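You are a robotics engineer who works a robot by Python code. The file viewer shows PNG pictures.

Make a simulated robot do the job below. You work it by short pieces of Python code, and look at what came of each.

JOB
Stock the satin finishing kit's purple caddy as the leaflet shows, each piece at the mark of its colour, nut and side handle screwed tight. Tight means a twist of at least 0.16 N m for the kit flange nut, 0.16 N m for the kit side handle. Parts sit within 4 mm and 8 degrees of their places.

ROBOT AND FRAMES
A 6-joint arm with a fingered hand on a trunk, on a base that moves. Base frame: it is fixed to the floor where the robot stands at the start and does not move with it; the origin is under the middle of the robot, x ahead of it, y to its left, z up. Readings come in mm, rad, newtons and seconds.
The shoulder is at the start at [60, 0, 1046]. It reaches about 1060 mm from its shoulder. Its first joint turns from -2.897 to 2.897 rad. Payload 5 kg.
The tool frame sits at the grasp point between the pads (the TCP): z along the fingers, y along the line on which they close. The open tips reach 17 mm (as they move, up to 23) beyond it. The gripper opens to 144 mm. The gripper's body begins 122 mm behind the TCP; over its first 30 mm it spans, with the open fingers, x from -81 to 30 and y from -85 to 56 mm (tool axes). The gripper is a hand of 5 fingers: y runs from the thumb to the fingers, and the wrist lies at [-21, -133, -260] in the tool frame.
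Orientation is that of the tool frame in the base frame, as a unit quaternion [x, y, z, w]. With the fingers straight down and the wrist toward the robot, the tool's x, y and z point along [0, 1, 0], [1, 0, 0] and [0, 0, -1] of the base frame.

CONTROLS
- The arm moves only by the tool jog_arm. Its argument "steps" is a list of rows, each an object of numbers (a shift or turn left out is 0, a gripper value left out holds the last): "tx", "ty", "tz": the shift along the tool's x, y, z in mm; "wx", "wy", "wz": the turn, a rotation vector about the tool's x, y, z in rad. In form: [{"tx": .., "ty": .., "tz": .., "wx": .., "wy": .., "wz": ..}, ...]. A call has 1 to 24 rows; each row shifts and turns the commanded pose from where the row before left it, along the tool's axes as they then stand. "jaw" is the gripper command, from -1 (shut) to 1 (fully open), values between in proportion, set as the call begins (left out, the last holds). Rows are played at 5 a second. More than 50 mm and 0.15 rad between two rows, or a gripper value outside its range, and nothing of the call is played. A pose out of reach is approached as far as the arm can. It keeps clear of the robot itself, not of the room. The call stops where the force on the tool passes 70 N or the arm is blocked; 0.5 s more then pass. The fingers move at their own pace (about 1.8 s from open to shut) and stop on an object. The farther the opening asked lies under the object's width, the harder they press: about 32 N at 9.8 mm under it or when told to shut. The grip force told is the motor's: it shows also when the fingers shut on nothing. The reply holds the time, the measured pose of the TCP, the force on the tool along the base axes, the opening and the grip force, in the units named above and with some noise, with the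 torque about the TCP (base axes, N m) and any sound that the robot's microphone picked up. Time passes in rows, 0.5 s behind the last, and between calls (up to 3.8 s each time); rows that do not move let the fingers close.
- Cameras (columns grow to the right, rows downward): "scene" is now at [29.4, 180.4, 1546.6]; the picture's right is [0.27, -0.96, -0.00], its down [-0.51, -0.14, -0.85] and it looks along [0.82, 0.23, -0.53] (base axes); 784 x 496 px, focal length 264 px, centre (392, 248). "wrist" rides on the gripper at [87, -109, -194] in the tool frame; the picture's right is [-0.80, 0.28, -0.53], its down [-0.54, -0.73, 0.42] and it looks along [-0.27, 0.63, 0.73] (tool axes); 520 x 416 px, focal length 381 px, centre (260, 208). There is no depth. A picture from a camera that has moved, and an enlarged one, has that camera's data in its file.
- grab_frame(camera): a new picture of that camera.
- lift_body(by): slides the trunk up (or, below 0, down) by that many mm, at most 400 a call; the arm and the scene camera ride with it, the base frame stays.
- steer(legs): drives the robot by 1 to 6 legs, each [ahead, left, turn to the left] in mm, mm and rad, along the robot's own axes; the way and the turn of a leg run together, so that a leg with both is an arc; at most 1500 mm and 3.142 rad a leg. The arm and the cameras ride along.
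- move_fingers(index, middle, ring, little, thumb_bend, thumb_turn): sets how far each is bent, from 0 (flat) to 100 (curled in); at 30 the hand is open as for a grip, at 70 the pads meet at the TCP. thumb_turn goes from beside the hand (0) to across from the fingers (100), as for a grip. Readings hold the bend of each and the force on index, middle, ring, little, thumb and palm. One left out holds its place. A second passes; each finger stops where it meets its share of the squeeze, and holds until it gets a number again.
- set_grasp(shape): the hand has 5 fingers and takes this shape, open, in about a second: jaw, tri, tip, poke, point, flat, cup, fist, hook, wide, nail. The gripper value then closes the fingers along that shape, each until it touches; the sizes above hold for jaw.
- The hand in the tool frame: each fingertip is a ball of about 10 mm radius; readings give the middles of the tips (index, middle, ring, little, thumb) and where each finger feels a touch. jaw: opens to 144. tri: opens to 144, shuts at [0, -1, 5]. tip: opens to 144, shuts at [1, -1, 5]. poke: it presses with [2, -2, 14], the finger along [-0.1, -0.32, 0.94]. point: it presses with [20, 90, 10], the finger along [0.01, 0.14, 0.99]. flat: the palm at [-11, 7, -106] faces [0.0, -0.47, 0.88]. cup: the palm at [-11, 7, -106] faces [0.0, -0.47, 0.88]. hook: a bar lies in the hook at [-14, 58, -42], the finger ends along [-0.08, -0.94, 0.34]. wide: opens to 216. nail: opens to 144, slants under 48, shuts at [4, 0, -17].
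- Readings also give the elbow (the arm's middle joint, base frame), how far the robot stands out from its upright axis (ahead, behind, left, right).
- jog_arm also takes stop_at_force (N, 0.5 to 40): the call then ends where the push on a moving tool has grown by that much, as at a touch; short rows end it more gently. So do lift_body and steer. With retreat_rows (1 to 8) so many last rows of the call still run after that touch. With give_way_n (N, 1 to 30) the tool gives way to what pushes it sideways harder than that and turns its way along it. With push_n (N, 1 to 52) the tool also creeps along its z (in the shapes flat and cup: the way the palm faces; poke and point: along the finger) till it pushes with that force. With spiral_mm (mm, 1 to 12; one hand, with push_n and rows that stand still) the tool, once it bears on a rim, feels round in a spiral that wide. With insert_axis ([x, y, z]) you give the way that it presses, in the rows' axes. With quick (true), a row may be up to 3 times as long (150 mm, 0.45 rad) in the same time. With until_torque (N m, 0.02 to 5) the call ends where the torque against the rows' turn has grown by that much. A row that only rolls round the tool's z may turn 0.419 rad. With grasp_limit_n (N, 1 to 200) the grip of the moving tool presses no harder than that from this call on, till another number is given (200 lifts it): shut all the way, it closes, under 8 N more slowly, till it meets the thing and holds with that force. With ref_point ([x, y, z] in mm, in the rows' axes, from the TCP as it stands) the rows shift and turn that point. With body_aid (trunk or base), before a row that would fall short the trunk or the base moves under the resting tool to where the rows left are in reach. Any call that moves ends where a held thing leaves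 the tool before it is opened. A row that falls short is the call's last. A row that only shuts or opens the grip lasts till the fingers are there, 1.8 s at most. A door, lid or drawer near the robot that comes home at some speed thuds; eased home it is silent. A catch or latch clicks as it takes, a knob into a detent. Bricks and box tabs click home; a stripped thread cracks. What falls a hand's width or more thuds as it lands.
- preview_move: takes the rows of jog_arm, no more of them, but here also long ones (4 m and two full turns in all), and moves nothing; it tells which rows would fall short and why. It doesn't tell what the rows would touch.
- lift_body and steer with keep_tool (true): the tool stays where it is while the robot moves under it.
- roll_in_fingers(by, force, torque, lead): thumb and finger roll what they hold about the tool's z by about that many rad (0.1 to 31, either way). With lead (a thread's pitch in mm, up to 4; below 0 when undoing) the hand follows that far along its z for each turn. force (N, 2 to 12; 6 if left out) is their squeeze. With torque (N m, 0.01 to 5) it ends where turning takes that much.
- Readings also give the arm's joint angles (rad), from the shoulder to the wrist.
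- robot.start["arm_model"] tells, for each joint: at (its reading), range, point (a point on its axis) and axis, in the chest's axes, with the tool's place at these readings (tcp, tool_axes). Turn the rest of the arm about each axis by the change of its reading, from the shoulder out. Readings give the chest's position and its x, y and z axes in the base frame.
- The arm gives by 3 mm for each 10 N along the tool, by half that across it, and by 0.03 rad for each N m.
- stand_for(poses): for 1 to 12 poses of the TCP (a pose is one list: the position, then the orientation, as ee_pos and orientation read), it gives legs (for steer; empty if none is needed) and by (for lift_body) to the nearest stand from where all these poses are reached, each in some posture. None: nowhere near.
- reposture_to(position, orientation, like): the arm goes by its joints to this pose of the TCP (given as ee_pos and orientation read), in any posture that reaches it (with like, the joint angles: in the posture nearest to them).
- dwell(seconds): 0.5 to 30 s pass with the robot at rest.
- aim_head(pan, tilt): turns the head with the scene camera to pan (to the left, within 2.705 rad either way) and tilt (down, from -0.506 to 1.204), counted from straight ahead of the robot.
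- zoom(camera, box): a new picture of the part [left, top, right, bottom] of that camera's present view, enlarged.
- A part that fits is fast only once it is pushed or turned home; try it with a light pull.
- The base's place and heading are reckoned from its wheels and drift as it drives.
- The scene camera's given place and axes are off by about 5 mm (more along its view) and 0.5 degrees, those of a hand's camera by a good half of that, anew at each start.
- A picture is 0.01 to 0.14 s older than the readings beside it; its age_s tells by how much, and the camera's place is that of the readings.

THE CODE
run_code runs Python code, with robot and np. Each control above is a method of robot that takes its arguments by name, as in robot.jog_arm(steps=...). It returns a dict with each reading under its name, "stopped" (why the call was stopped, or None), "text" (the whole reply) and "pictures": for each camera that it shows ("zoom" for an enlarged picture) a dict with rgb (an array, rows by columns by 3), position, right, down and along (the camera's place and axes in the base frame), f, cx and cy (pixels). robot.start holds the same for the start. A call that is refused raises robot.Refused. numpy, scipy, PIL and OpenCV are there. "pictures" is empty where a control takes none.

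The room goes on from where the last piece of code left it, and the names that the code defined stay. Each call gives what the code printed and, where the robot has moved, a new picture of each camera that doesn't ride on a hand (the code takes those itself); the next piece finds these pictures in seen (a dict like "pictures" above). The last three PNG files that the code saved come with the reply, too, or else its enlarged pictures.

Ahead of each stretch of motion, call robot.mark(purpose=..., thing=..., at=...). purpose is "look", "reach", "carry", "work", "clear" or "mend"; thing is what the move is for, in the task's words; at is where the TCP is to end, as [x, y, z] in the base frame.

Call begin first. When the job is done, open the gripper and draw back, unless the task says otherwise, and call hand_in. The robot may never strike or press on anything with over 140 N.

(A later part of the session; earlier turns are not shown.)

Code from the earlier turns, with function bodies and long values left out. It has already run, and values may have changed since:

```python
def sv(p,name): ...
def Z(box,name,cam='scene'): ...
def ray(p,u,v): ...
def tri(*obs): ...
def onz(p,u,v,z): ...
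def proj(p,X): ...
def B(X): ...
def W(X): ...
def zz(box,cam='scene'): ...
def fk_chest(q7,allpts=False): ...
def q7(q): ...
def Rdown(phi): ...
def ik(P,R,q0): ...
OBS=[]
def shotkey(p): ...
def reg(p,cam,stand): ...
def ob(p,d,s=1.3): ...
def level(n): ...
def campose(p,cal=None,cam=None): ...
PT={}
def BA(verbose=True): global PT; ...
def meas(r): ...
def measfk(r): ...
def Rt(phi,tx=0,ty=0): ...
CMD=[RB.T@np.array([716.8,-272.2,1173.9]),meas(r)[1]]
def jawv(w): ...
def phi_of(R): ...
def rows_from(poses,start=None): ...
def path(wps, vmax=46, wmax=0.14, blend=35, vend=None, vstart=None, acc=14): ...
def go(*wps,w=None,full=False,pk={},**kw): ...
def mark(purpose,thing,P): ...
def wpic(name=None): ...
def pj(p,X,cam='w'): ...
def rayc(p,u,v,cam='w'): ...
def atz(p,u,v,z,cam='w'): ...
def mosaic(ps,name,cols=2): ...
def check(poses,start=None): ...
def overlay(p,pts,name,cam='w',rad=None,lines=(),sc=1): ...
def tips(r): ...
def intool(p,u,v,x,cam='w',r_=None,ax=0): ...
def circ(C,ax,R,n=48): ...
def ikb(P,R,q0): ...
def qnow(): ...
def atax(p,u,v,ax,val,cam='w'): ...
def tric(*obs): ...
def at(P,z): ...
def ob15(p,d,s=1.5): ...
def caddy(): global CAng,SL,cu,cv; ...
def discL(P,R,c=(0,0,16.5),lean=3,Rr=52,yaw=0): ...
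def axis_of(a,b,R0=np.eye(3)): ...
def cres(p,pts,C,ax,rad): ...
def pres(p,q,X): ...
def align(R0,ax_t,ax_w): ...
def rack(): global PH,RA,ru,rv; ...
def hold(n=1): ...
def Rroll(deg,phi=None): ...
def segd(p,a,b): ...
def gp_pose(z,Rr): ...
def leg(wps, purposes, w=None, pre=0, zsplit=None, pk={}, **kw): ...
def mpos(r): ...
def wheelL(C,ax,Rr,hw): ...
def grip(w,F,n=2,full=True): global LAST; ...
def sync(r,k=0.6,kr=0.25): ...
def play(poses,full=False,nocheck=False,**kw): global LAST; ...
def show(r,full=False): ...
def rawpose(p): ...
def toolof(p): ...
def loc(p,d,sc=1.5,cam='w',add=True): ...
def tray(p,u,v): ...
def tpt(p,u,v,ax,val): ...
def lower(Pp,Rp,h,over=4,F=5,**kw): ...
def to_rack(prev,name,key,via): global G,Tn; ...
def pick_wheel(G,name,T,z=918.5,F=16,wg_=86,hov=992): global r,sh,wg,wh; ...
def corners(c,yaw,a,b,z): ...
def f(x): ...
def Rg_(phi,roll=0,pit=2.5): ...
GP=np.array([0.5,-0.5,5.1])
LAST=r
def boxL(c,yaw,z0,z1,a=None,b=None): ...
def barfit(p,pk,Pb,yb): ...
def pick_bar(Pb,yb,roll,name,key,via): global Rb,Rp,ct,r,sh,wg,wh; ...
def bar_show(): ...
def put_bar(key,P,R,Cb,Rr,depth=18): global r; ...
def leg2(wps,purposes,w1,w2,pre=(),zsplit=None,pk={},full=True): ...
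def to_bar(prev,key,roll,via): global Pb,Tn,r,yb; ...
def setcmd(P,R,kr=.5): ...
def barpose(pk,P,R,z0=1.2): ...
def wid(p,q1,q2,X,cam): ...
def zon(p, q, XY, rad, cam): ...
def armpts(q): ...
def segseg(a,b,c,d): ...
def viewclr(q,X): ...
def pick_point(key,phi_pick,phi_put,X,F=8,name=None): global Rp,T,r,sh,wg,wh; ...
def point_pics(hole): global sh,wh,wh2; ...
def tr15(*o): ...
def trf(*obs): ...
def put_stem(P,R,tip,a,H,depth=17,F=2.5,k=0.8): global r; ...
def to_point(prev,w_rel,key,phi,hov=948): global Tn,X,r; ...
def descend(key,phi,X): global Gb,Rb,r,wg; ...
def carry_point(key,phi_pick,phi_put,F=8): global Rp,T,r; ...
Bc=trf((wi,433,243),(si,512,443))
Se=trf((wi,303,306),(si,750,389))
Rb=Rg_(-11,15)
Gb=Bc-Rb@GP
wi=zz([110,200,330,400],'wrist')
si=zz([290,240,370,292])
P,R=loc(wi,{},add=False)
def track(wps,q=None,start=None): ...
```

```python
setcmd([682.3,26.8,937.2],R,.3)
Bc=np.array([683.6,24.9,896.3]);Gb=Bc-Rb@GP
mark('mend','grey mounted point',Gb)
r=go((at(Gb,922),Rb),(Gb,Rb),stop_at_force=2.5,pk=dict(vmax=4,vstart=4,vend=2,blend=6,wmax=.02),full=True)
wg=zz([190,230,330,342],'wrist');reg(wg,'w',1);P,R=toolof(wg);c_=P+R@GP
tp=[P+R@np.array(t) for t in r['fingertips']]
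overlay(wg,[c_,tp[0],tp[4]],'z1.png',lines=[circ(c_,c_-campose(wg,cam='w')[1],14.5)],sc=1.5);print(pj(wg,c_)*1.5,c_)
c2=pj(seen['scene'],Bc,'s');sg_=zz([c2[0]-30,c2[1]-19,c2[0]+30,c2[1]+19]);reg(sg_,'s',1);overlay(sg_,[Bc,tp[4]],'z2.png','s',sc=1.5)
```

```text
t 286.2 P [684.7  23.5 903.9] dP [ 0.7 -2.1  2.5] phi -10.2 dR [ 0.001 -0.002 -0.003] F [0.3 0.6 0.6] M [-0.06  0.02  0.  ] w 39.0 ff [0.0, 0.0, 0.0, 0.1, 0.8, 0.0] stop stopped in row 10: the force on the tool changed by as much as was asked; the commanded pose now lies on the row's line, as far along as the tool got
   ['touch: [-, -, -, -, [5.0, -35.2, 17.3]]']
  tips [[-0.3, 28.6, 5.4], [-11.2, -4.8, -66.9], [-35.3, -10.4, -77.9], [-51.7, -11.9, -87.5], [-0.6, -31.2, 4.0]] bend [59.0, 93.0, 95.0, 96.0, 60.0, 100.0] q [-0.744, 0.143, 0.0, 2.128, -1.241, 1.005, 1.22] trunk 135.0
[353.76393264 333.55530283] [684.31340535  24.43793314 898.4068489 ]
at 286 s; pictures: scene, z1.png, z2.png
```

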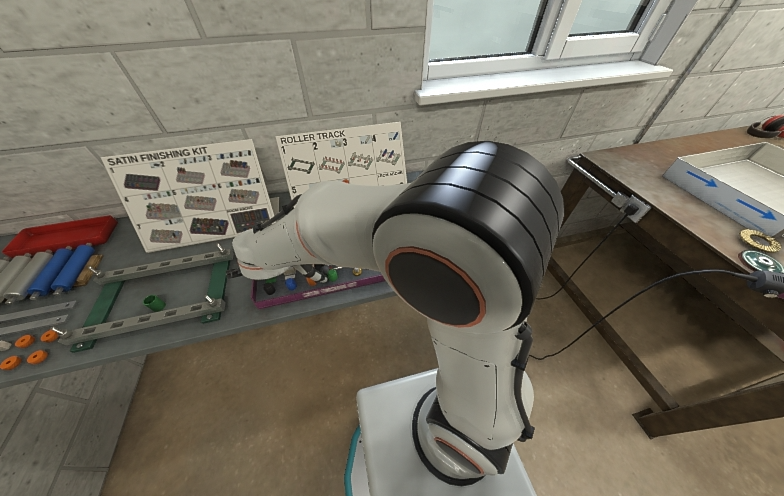

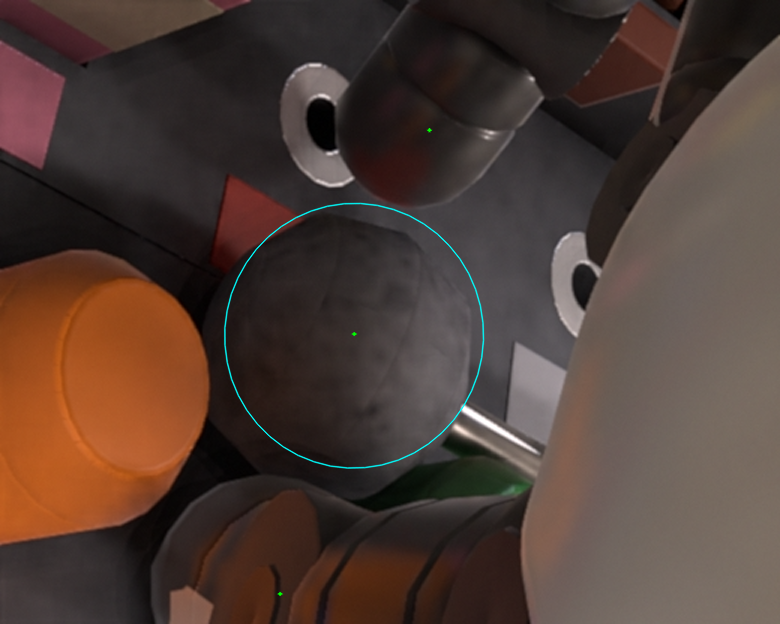

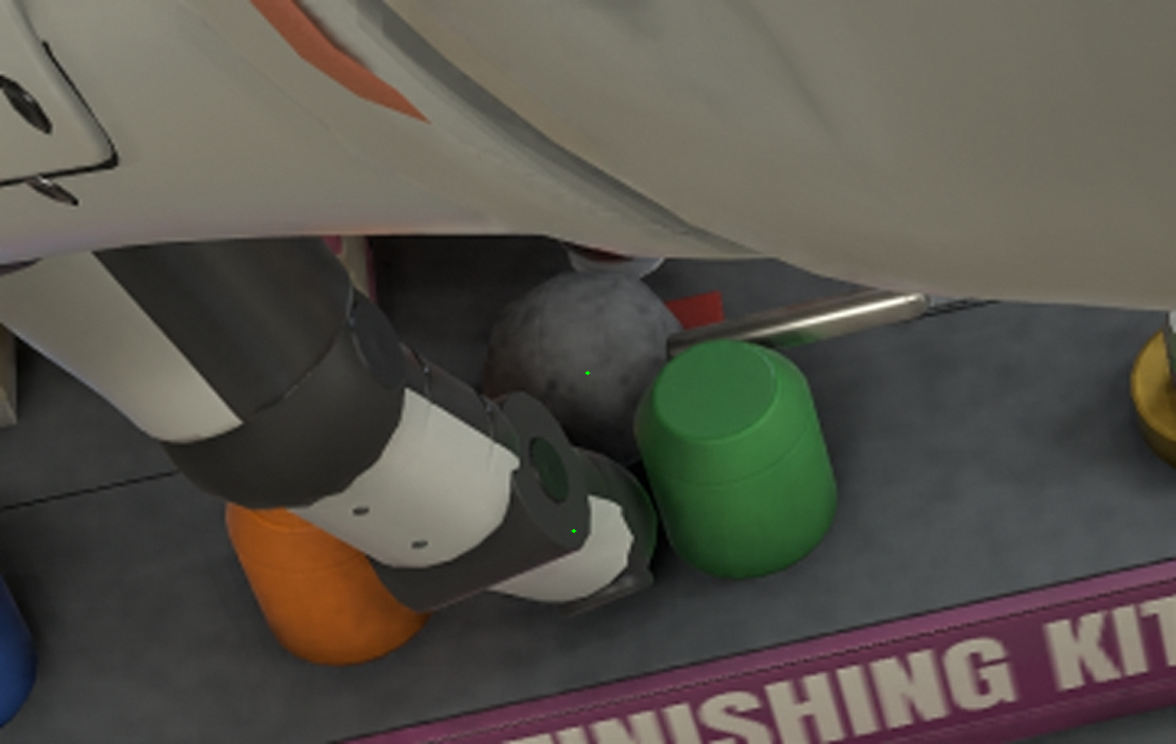

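```python
r=play([(CMD[0]+[-1.5,.8,.6],Rb)],nocheck=True)
r=grip(14,5)
wg=zz([190,230,330,342],'wrist');reg(wg,'w',1);P,R=toolof(wg);c_=P+R@GP
tp=[P+R@np.array(t) for t in r['fingertips']]
overlay(wg,[c_,tp[0],tp[4]],'z1.png',lines=[circ(c_,c_-campose(wg,cam='w')[1],14.5)],sc=1.5);print(pj(wg,c_)*1.5,c_)
sg_=zz([c2[0]-30,c2[1]-19,c2[0]+30,c2[1]+19]);reg(sg_,'s',1);overlay(sg_,[Bc,tp[4]],'z2.png','s',sc=1.5)
```

```text
t 286.5 P [682.4  22.9 904.2] dP [-0.1 -3.6 -0.3] phi -10.2 dR [ 0.001 -0.002 -0.003] F [-0.8  0.1 -0.7] M [-0.01 -0.04 -0.01] w 39.0 ff [0.0, 0.0, 0.0, 0.1, 0.0, 0.0] stop None
t 287.8 P [681.6  23.2 904.3] dP [-1.  -3.2 -0.2] phi -10.2 dR [ 0.001 -0.002 -0.003] F [ 0.8 -0.5  0.3] M [ 0.01 -0.01  0.  ] w 27.5 ff [4.4, 0.0, 0.0, 0.0, 4.6, 0.0] stop None
   ['mean force: [-0.24, 0.41, 0.19]', 'touch: [[1.0, 16.6, 4.7], -, -, -, [-0.6, -14.2, 5.2]]']
  tips [[0.3, 23.7, 6.2], [-12.6, -4.3, -77.3], [-34.6, -9.1, -88.5], [-51.9, -9.1, -95.6], [-0.7, -24.2, 3.7]] bend [62.0, 98.0, 99.0, 100.0, 63.0, 100.0] q [-0.747, 0.14, 0.0, 2.133, -1.243, 1.009, 1.223] trunk 135.0
[353.76393264 333.55530283] [683.5210512   23.26912527 899.1005568 ]
at 288 s; pictures: scene, z1.png, z2.png
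```

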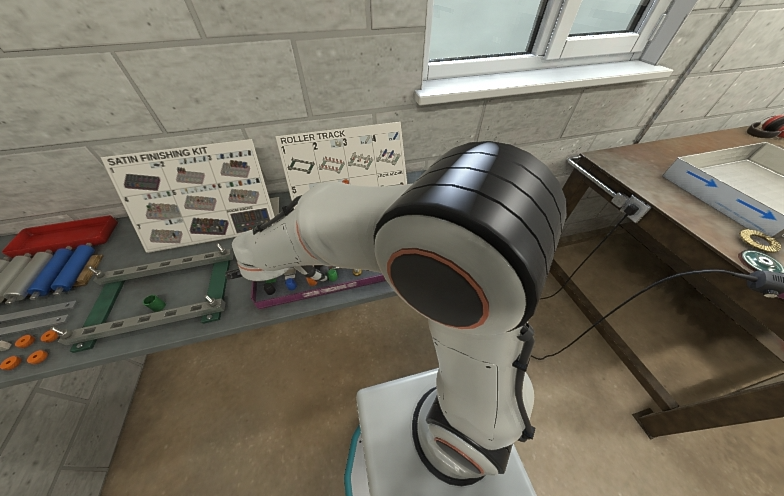

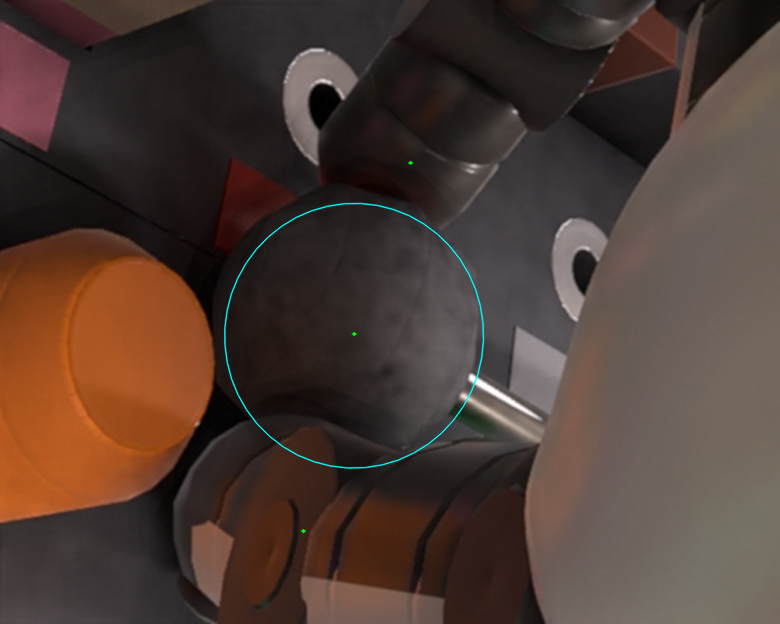

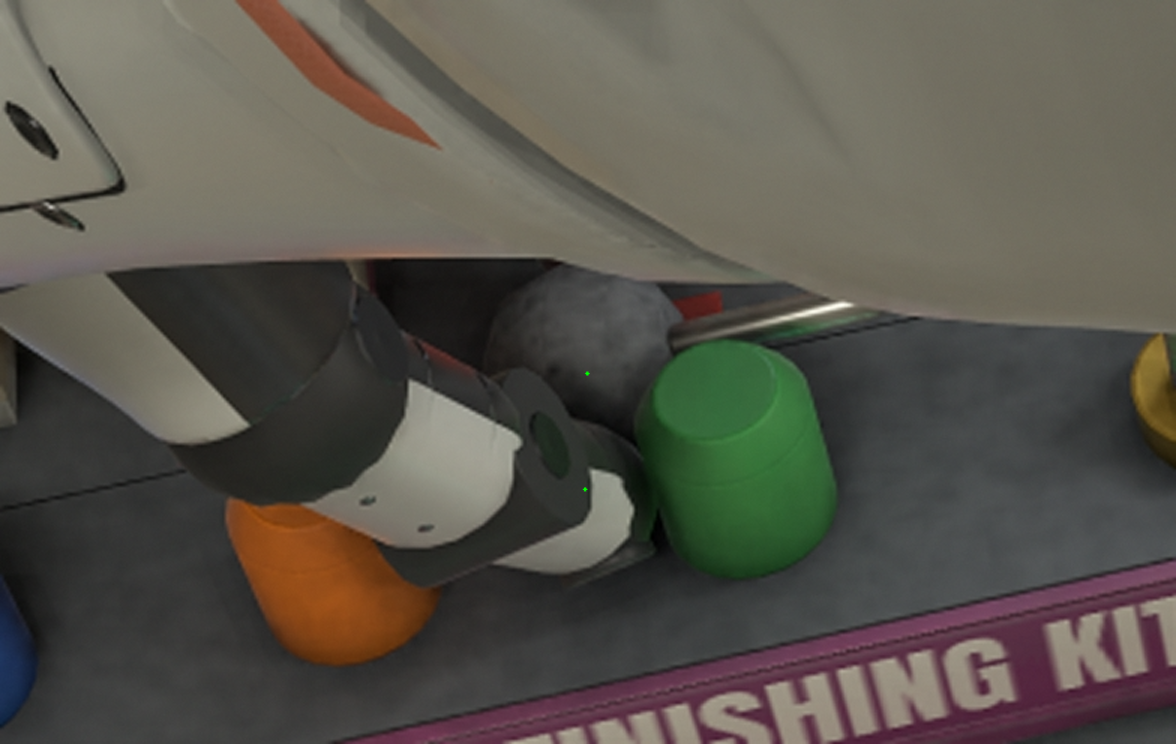

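```python
sync(r,.8);P0=CMD[0].copy()
mark('mend','grey mounted point',P0+[3,3,40])
r=go((P0+[2,2,8],Rb),(P0+[3,2,40],Rb),pk=dict(vmax=12,vstart=3,vend=6,acc=3,blend=6),full=True);sync(r)
def ballpic(name='z1.png',box=[190,230,350,358]):
    w=zz(box,'wrist');reg(w,'w',1);P,R=toolof(w);c_=P+R@GP
    overlay(w,[c_],name,lines=[circ(c_,c_-campose(w,cam='w')[1],14.8)],sc=1.5);return w
wg=ballpic()
c2=pj(seen['scene'],CMD[0]+[0,-15,-5],'s');sg_=zz([c2[0]-33,c2[1]-21,c2[0]+33,c2[1]+21]);reg(sg_,'s',1);overlay(sg_,[],'z2.png','s',sc=1.5)
```

```text
t 289.4 P [684.2  26.8 944.3] dP [-0.5  0.9 -0. ] phi -10.2 dR [ 0.001 -0.002 -0.003] F [-0.  -0.3 -0.4] M [ 0.    0.01 -0.04] w 26.5 ff [5.1, 0.0, 0.0, 0.0, 5.1, 0.0] stop None
   ['touch: [[0.1, 16.6, 5.1], -, -, -, [0.0, -15.5, 4.7]]']
  tips [[0.4, 23.0, 5.3], [-12.1, -4.5, -80.0], [-35.0, -7.0, -91.3], [-52.7, -7.3, -98.7], [-0.7, -24.2, 3.7]] bend [62.0, 99.0, 100.0, 100.0, 63.0, 100.0] q [-0.749, 0.087, 0.0, 2.08, -1.199, 1.084, 1.094] trunk 135.0
at 289 s; pictures: scene, z1.png, z2.png
```

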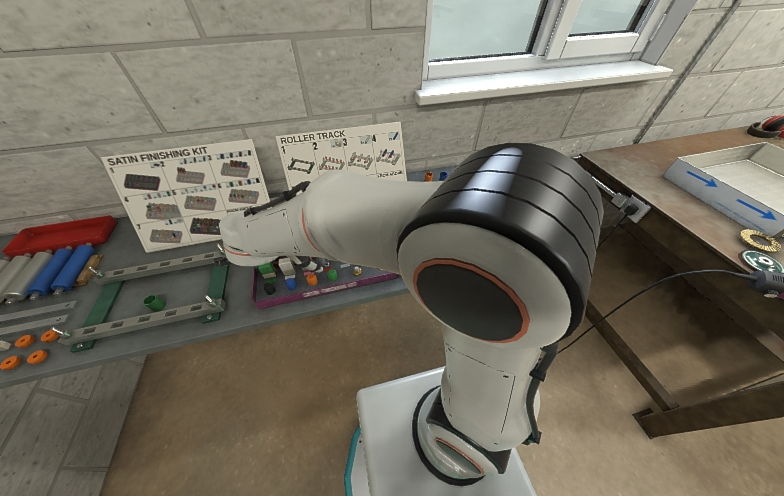

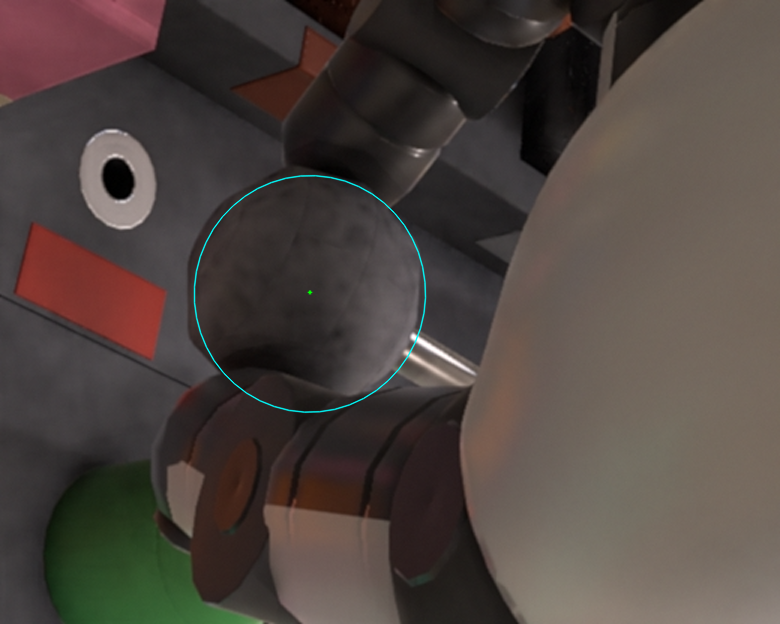

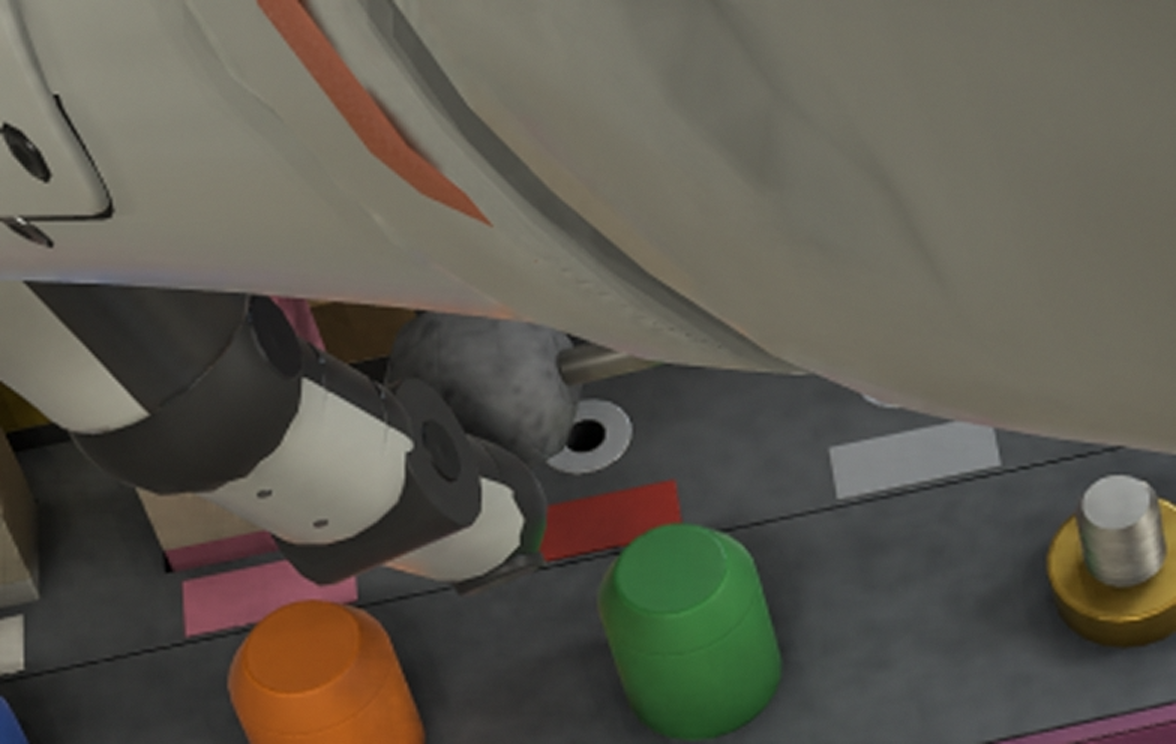

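```python
uS=np.array([np.cos(np.radians(2.66)),np.sin(np.radians(2.66)),0]);Wb=(PT['rBrBL']+PT['rBrBR'])/2
def psb(C,roll,phi=92.66):
    R_=Rg_(phi,roll);return (np.array(C,float)-R_@GP,R_)
Ch=at(Wb-46*uS,942)
wps=[([678,15,985],Rg_(-5,10)),([668,-110,1005],Rg_(45,-12)),([684,-238,995],Rg_(88,-36)),psb(Ch,-40)]
track(wps)
r=leg(wps,[('mend','grey mounted point',wps[-1][0])],pk=dict(blend=45,vstart=8,acc=10,wmax=.13),full=True)
wg=ballpic(box=[170,200,400,384])
c2=pj(seen['scene'],Ch+[15,0,-20],'s');sg_=zz([c2[0]-40,c2[1]-26,c2[0]+40,c2[1]+26]);reg(sg_,'s',1)
overlay(sg_,[PT[n] for n in ['rBrBL','rBrBR','rBrFL','rBrFR','rRBL']]+[Ch,Ch+CMD[1]@[-52,0,0]],'z2.png','s',sc=1.5)
```

```text
err 0.0 min [-0.73 -0.27  1.19 -1.17  0.55 -2.68] max [0.31 0.81 2.29 0.52 2.55 1.06] maxstep [0.06 0.07 0.06 0.19 0.1  0.25] end [ 0.28  0.81  1.19 -0.53  2.55 -2.68]
t 293.9 P [ 694.5 -245.7  944.6] dP [ 0.3 -0.6 -1. ] phi 91.0 dR [-0.     0.     0.001] F [-0.1  0.9  0. ] M [-0.01 -0.01 -0.02] w 26.9 ff [4.7, 0.1, 0.0, 0.1, 4.7, 0.0] stop None
   ['touch: [[0.7, 14.8, 4.9], -, -, -, [-0.3, -14.8, 5.2]]']
  tips [[0.4, 23.0, 5.3], [-12.1, -4.5, -80.0], [-35.0, -7.0, -91.3], [-52.7, -7.3, -98.7], [-0.7, -24.2, 3.7]] bend [62.0, 99.0, 100.0, 100.0, 63.0, 100.0] q [0.276, 0.815, 0.0, 1.18, -0.531, 2.55, -2.679] trunk 135.0
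at 294 s; pictures: scene, z1.png, z2.png
```

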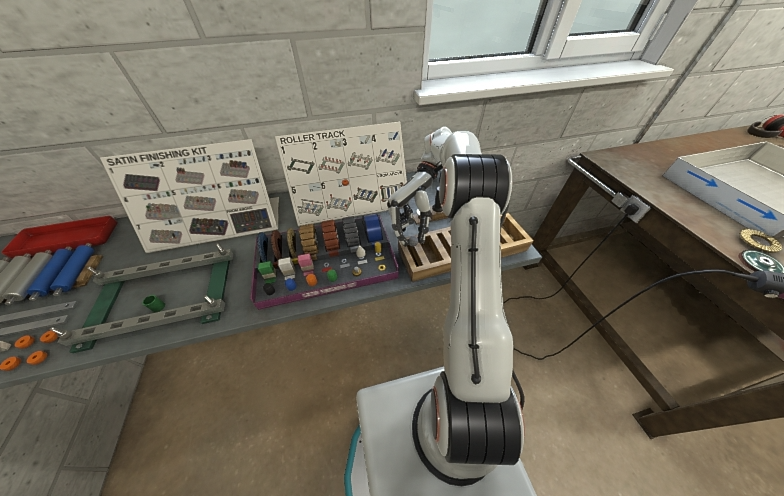

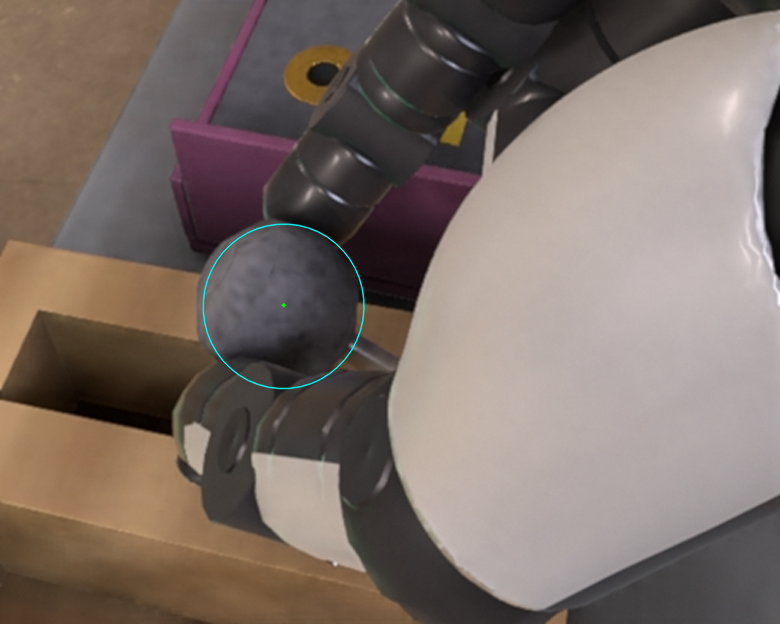

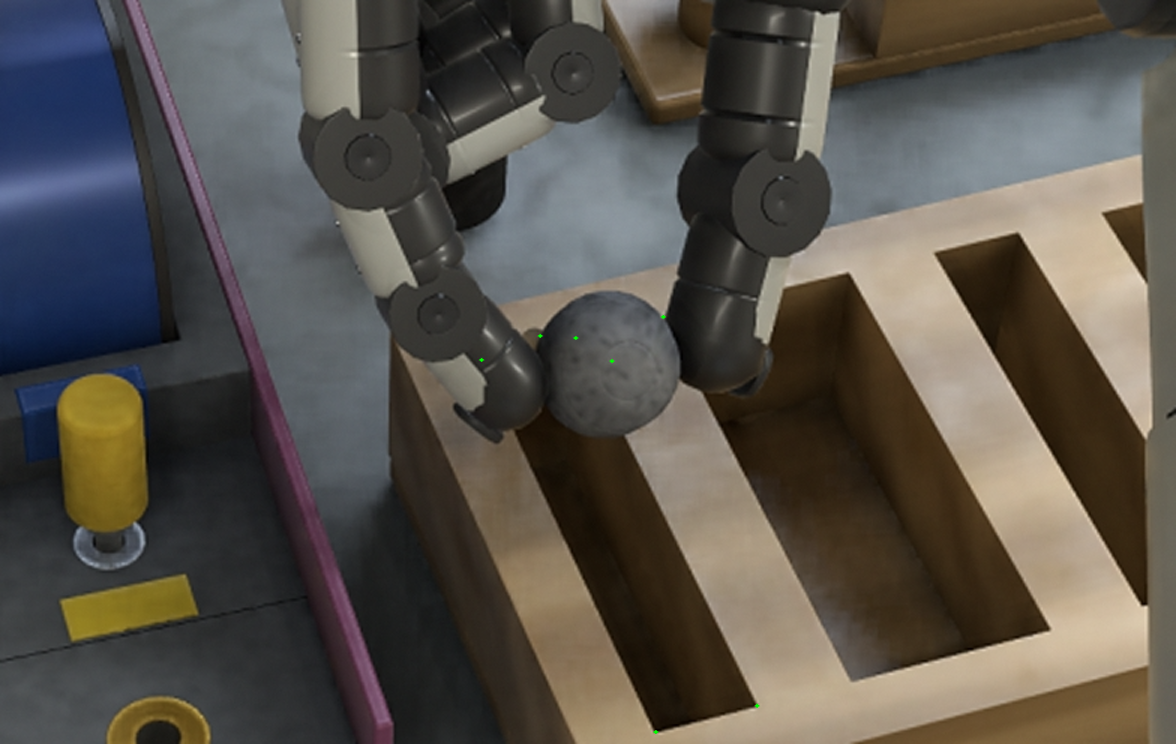

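```python
def piv(al):
    k=(al-40)/50;a=np.radians(al);return psb(at(Wb-(52*np.cos(a)+3*np.sin(a))*uS,881.5+4.5*k+52*np.sin(a)),-40+40*k)
mark('mend','grey mounted point',piv(90)[0])
r=go(psb(at(Ch,925),-40),psb(at(Ch+1*uS,915),-40),piv(40),pk=dict(vmax=7,vstart=4,vend=2,acc=3,blend=6),stop_at_force=3)
if not r['stopped']:
    r=play([piv(a) for a in np.arange(42,66.1,2)],stop_at_force=5,full=True)
wg=ballpic(box=[170,200,400,384])
def scpic(X,name='z2.png',pts=[],hw=33):
    c2=pj(seen['scene'],X,'s');s_=zz([c2[0]-hw,c2[1]-hw*.633,c2[0]+hw,c2[1]+hw*.633]);reg(s_,'s',1);overlay(s_,pts,name,'s',sc=1.5);return s_
sg_=scpic(CMD[0]+[10,0,-20],pts=[CMD[0]+CMD[1]@GP])
```

```text
t 295.5 P [ 698.  -245.4  919.1] dP [-0.4 -0.6  0.6] phi 91.1 dR [0.002 0.    0.001] F [-0.5 -0.6  0.5] M [0.   0.03 0.  ] w 26.9 ff [4.7, 0.0, 0.0, 0.0, 5.3, 0.1] stop None
   ['touch: [[1.1, 15.2, 5.0], -, -, -, [0.5, -15.8, 6.5]]']
t 299.2 P [ 713.4 -245.   935.6] dP [-1.4 -0.9 -0.4] phi 92.0 dR [-0.001 -0.005 -0.003] F [-0.5  0.5 -0.1] M [ 0.02 -0.02  0.02] w 27.5 ff [3.0, 0.0, 0.0, 0.1, 3.0, 0.0] stop None
   ['touch: [[1.6, 15.8, 4.1], -, -, -, [0.9, -14.3, 3.6]]']
  tips [[-0.2, 23.6, 6.3], [-12.2, -5.2, -77.8], [-34.8, -8.0, -88.0], [-50.9, -9.7, -95.7], [0.0, -22.7, 4.7]] bend [61.0, 98.0, 99.0, 100.0, 63.0, 100.0] q [0.305, 0.607, 0.0, 1.417, -0.15, 2.046, -2.604] trunk 135.0
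at 299 s; pictures: scene, z1.png, z2.png
```

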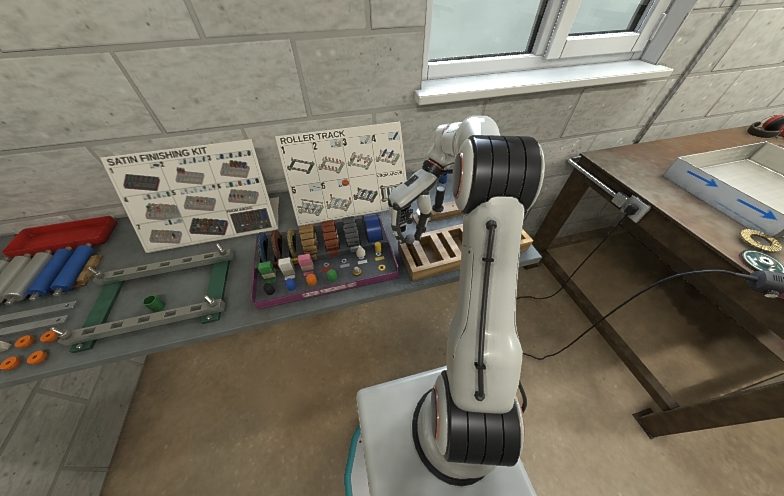

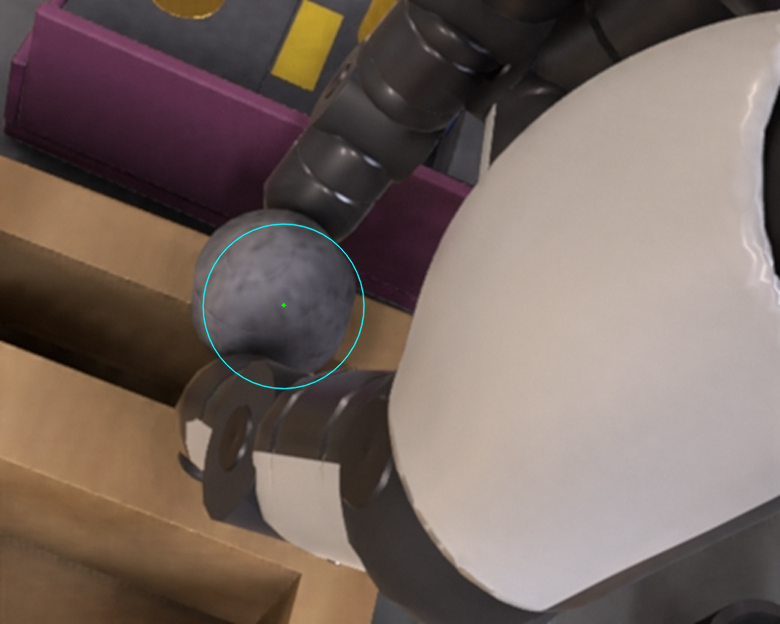

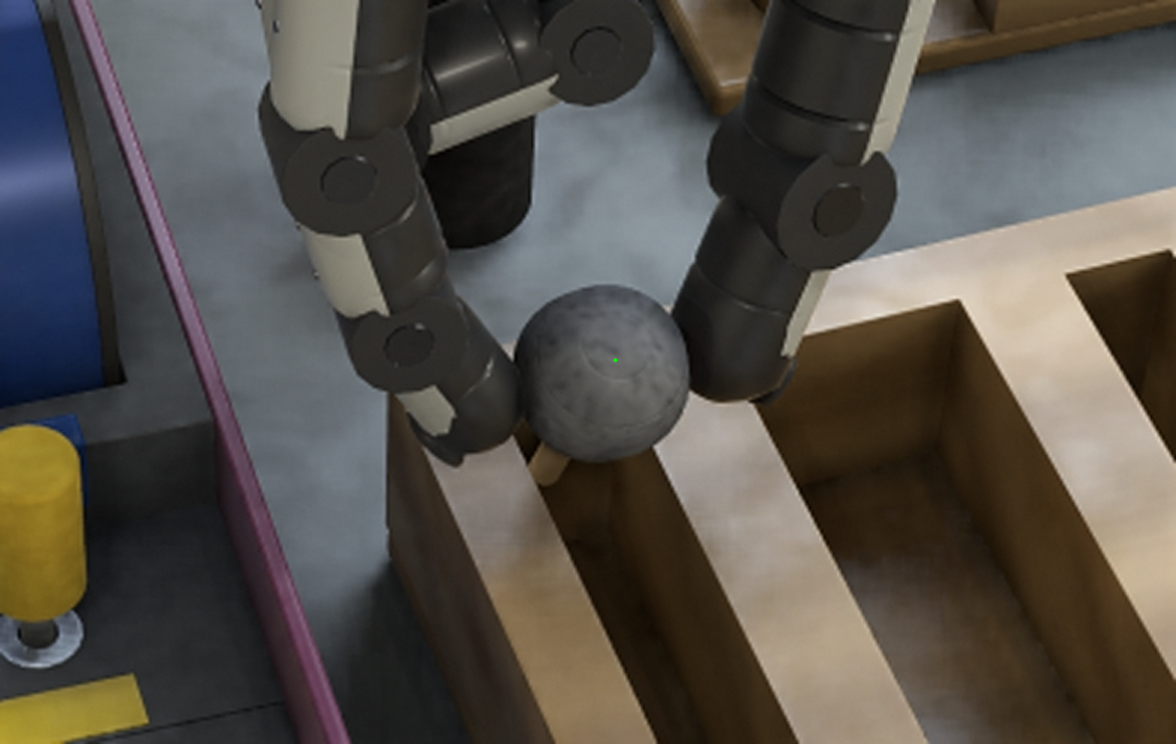

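```python
r=robot.dwell(seconds=.5);LAST=r;show(r,True)
wg=zz([215,250,305,322],'wrist');reg(wg,'w',1);P,R=toolof(wg);c_=P+R@GP
tp=[P+R@np.array(t) for t in r['fingertips']]
overlay(wg,[c_,tp[0]],'z1.png',lines=[circ(c_,c_-campose(wg,cam='w')[1],14.8)],sc=1.5);print(pj(wg,c_)*1.5)
sg_=scpic(c_,pts=[c_,tp[0],tp[4]],hw=17);print([(pj(sg_,x,'s')*1.5).round() for x in (c_,tp[0],tp[4])])
```

```text
t 299.8 P [ 713.8 -245.   936.1] dP [-0.9 -0.9  0.1] phi 92.0 dR [-0.001 -0.005 -0.003] F [-0.5 -0.1 -0.7] M [ 0.01 -0.01  0.  ] w 27.3 ff [3.0, 0.1, 0.0, 0.0, 3.0, 0.1] stop None
   ['mean force: [-0.41, -0.16, -0.49]', 'touch: [[1.1, 15.7, 4.2], -, -, -, [1.4, -13.9, 3.4]]']
  tips [[-0.2, 23.6, 6.3], [-12.2, -5.2, -76.0], [-35.1, -8.1, -86.6], [-50.5, -9.9, -94.2], [0.0, -22.7, 4.7]] bend [61.0, 97.0, 99.0, 100.0, 63.0, 100.0] q [0.305, 0.607, 0.0, 1.415, -0.152, 2.047, -2.604] trunk 135.0
[333.63050779 345.47578982]
[array([587., 372.]), array([406., 412.]), array([749., 336.])]
at 300 s; pictures: scene, z1.png, z2.png
```

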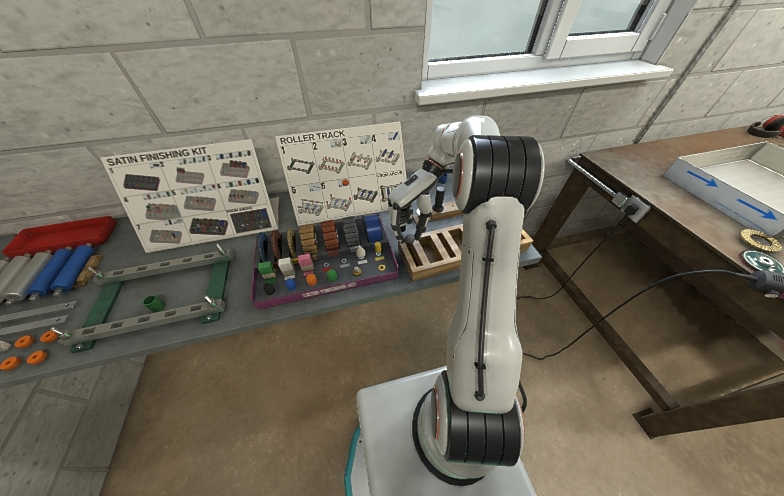

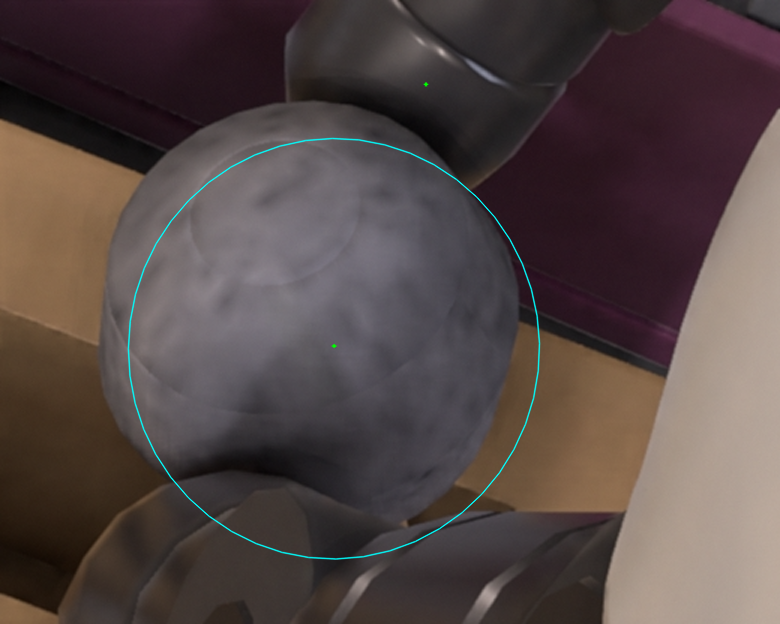

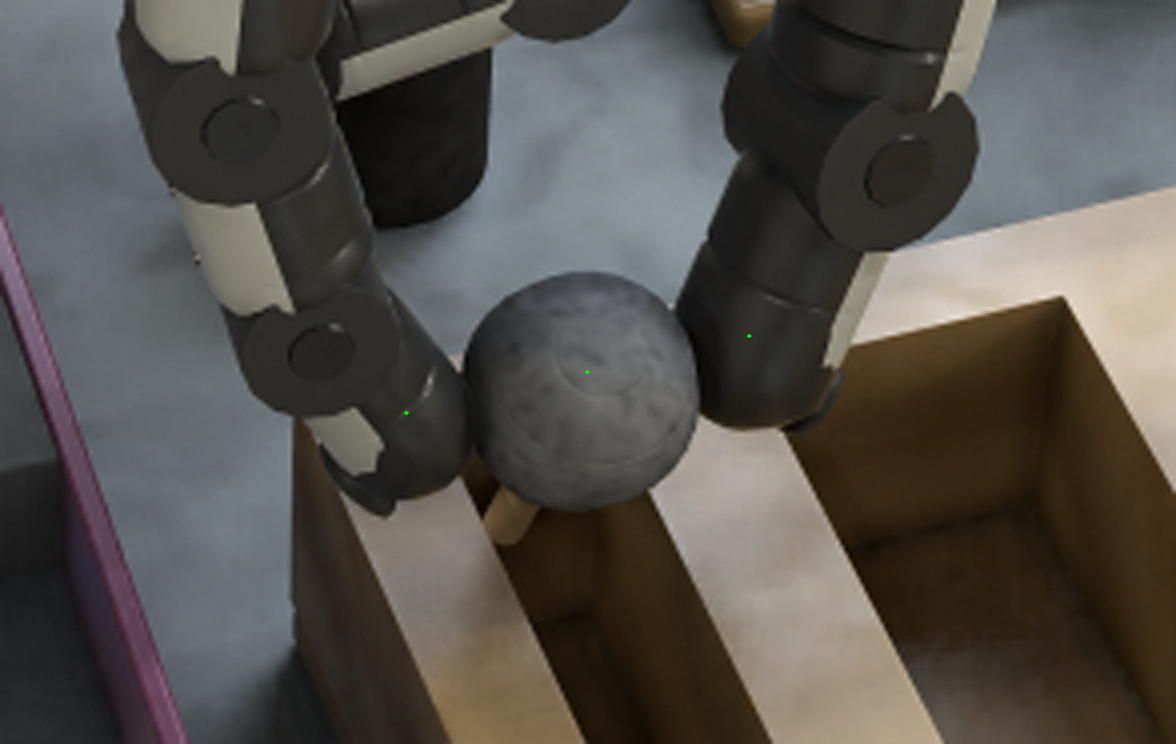

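```python
def piv2(al):
    k=(al-40)/50;a=np.radians(al);return psb(at(Wb-(52*np.cos(a)+3*np.sin(a)-2.5*(al-66)/24)*uS,881.5+4.5*k+52*np.sin(a)),-19.2+16.2*(al-66)/24)
r=play([piv2(a) for a in np.arange(68,90.1,2)],stop_at_force=3,full=True)
wg=zz([200,250,330,354],'wrist');reg(wg,'w',1);P,R=toolof(wg);c_=P+R@GP
tp=[P+R@np.array(t) for t in r['fingertips']]
overlay(wg,[c_,tp[0]],'z1.png',lines=[circ(c_,c_-campose(wg,cam='w')[1],14.8),[c_,c_-[0,0,52]]],sc=1.5);print(pj(wg,c_)*1.5)
c2=pj(seen['scene'],c_-[0,0,15],'s');sg_=zz([c2[0]-33,c2[1]-21,c2[0]+33,c2[1]+21]);reg(sg_,'s',1)
overlay(sg_,[c_,tp[0],tp[4]],'z2.png','s',lines=[[c_,c_-[0,0,52]]],sc=1.5)
```

```text
t 302.7 P [ 736.2 -242.4  943.7] dP [-0.5  0.7  0.6] phi 92.6 dR [-0.    -0.003 -0.002] F [-0.2  0.7 -0.5] M [-0.07  0.03  0.05] w 27.3 ff [2.4, 0.0, 0.0, 0.0, 2.5, 0.0] stop None
   ['touch: [[2.4, 16.6, 3.5], -, -, -, [-0.1, -14.0, 2.4]]']
  tips [[-0.2, 23.6, 6.3], [-12.2, -5.2, -76.0], [-35.1, -8.1, -86.6], [-50.5, -9.9, -94.2], [0.0, -22.7, 4.7]] bend [62.0, 97.0, 99.0, 100.0, 63.0, 100.0] q [0.333, 0.463, 0.0, 1.573, 0.063, 1.778, -2.674] trunk 135.0
[320.97516392 239.20768268]
at 303 s; pictures: scene, z1.png, z2.png
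```

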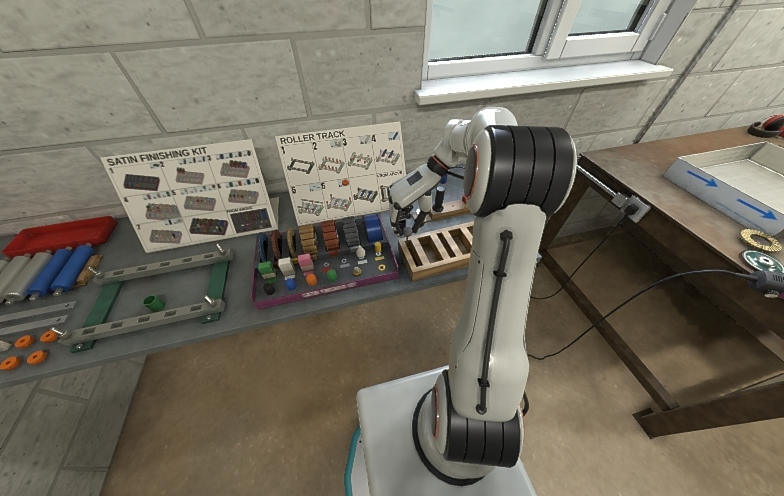

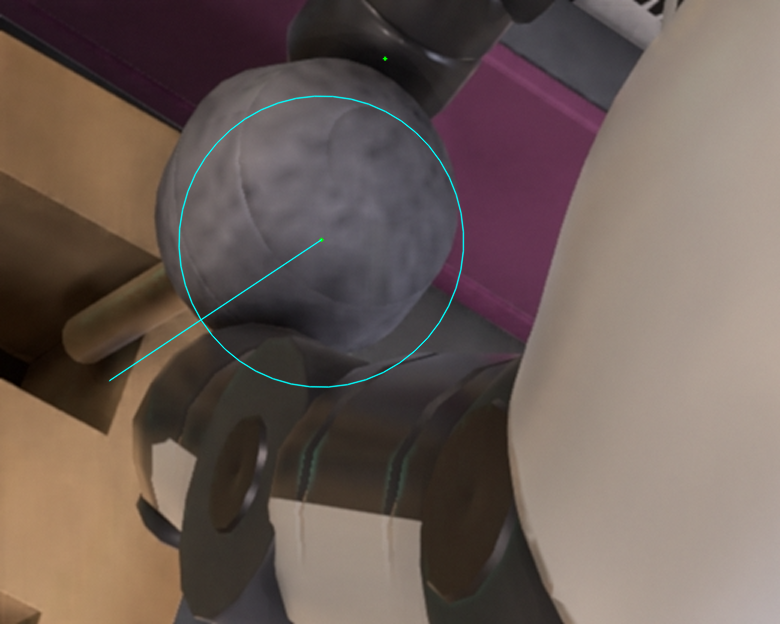

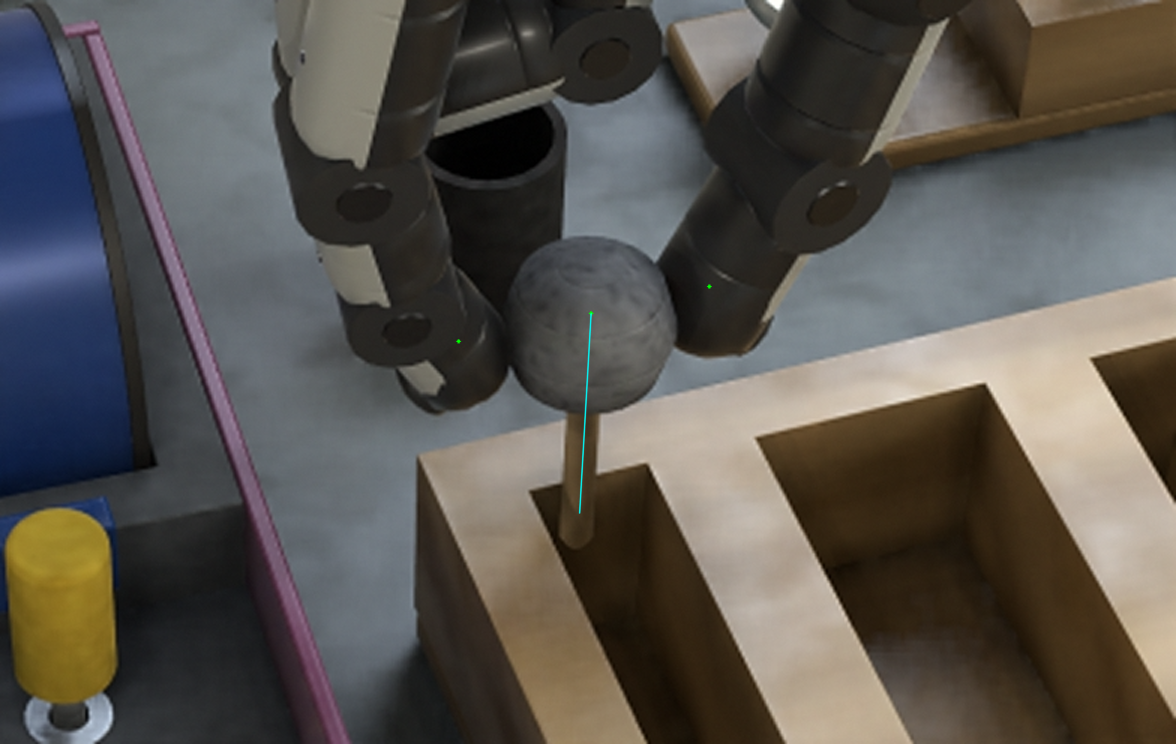

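```python
r=grip(12,4.5,n=3)
wg=zz([200,250,330,354],'wrist');reg(wg,'w',1);P,R=toolof(wg);c_=P+R@GP
overlay(wg,[c_,PT['rBrBL'],PT['rBrBR']],'z1.png',lines=[circ(c_,c_-campose(wg,cam='w')[1],14.8)],sc=1.5)
sg_=zz([c2[0]-33,c2[1]-21,c2[0]+33,c2[1]+21]);reg(sg_,'s',1)
overlay(sg_,[PT[n] for n in ['rBrBL','rBrBR','rRBL','rkBLt','rBBL']],'z2.png','s',sc=1.5)
```

```text
t 303.4 P [ 736.2 -242.2  943.7] dP [-0.5  0.9  0.6] phi 92.7 dR [-0.001 -0.001 -0.003] F [ 0.5 -0.2 -0.3] M [-0.01  0.01  0.  ] w 27.3 ff [2.4, 0.0, 0.1, 0.0, 2.4, 0.1] stop None
   ['mean force: [-0.34, -0.05, -0.18]', 'touch: [[1.8, 15.8, 3.6], -, -, -, [0.2, -13.8, 2.3]]']
  tips [[-0.2, 23.6, 6.3], [-12.2, -5.2, -76.0], [-35.1, -8.1, -86.6], [-50.5, -9.9, -94.2], [0.0, -22.7, 4.7]] bend [62.0, 97.0, 99.0, 100.0, 63.0, 100.0] q [0.332, 0.463, 0.0, 1.571, 0.063, 1.778, -2.674] trunk 135.0
at 303 s; pictures: scene, z1.png, z2.png
```

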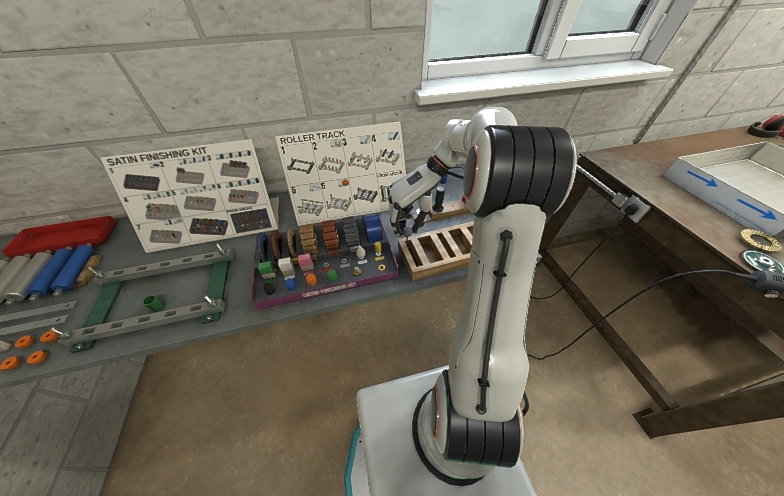

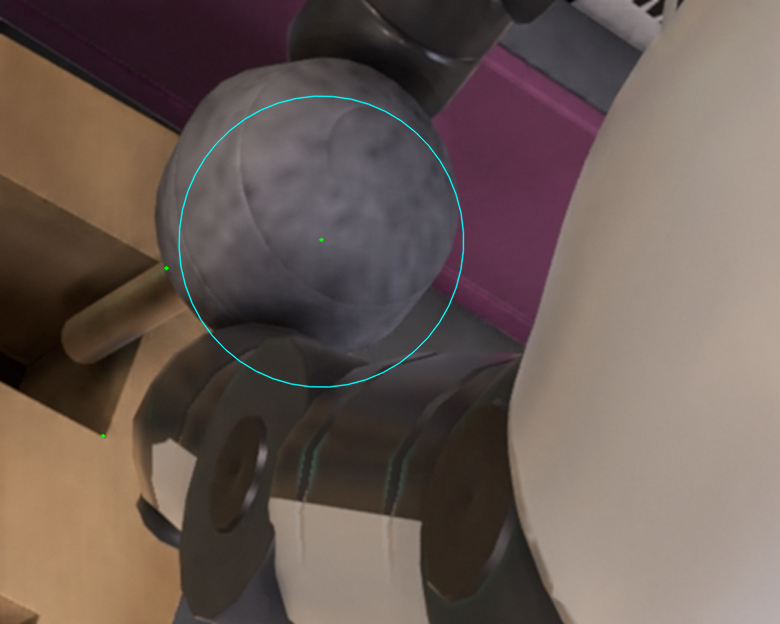

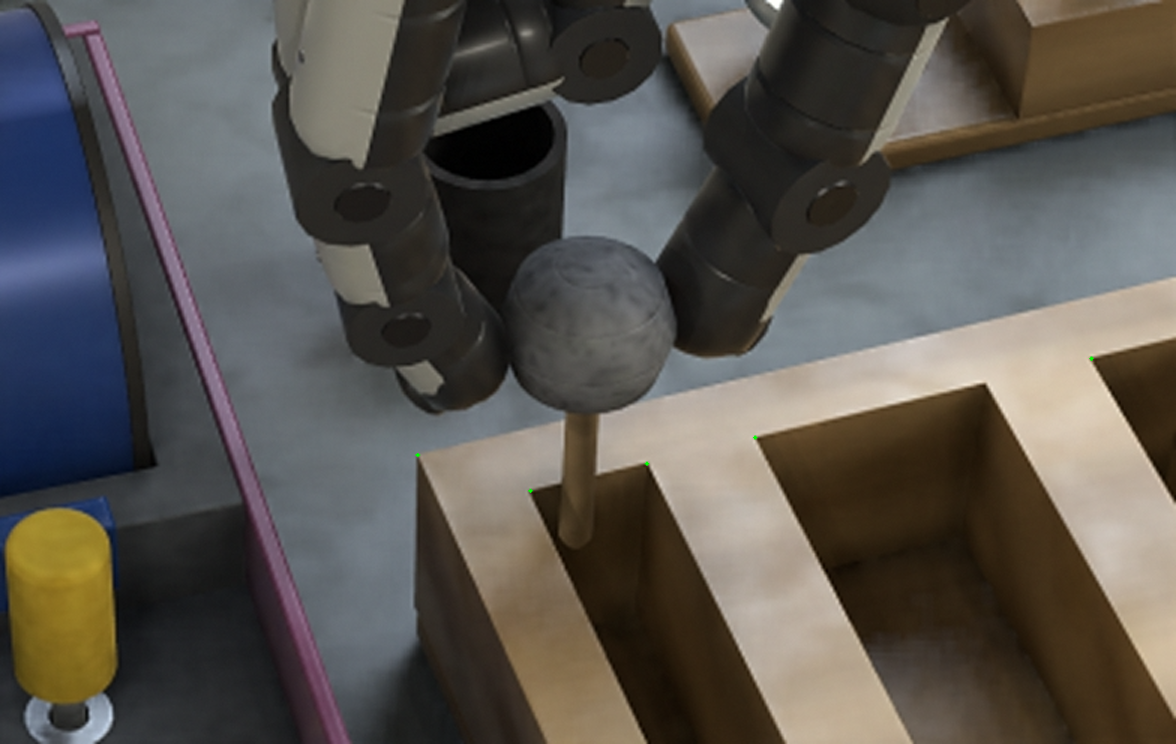

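```python
P,R=loc(wg,{'rBrBR':(107,434),'rBrBL':(163,263)},add=False)
tip=trf((wg,81,342),(sg_,575,536));top=trf((wg,306,206),(sg_,592,324))
a=(top-tip)/np.linalg.norm(top-tip);print('len',np.linalg.norm(top-tip),'axis',a.round(3))
tipT=R.T@(tip-P);aT=R.T@a;print('tipT',tipT.round(1),'ballT',(R.T@(top-P)).round(1),'aT',aT.round(3))
Rp=align(Rg_(110),aT,[0,0,1]);T=at(PT['hG'],881.8+8)-Rp@tipT;print(T,Rp.round(3))
```

```text
loc shift [-0.1492  0.27    0.017  -0.0004  0.0004  0.0006] res 1.9
tool [ 739.3 -242.5  943.1] vs CMD [ 2.6  0.5 -0. ] [-0.0016 -0.0007 -0.0006]
  tri [ 733.43 -240.41  885.94] [0.01, 0.01]
  tri [ 734.9  -241.6   939.54] [0.29, 0.29]
len 53.63086828741777 axis [ 0.027 -0.022  0.999]
tipT [ 2.8 -0.2 57.4] ballT [4.2 1.  3.8] aT [ 0.025  0.022 -0.999]
[723.3813518 -34.2852693 947.1072702] [[-0.939 -0.341 -0.031]
 [-0.342  0.94   0.012]
 [ 0.025  0.022 -0.999]]
at 303 s; pictures: none, as the robot has not moved
```

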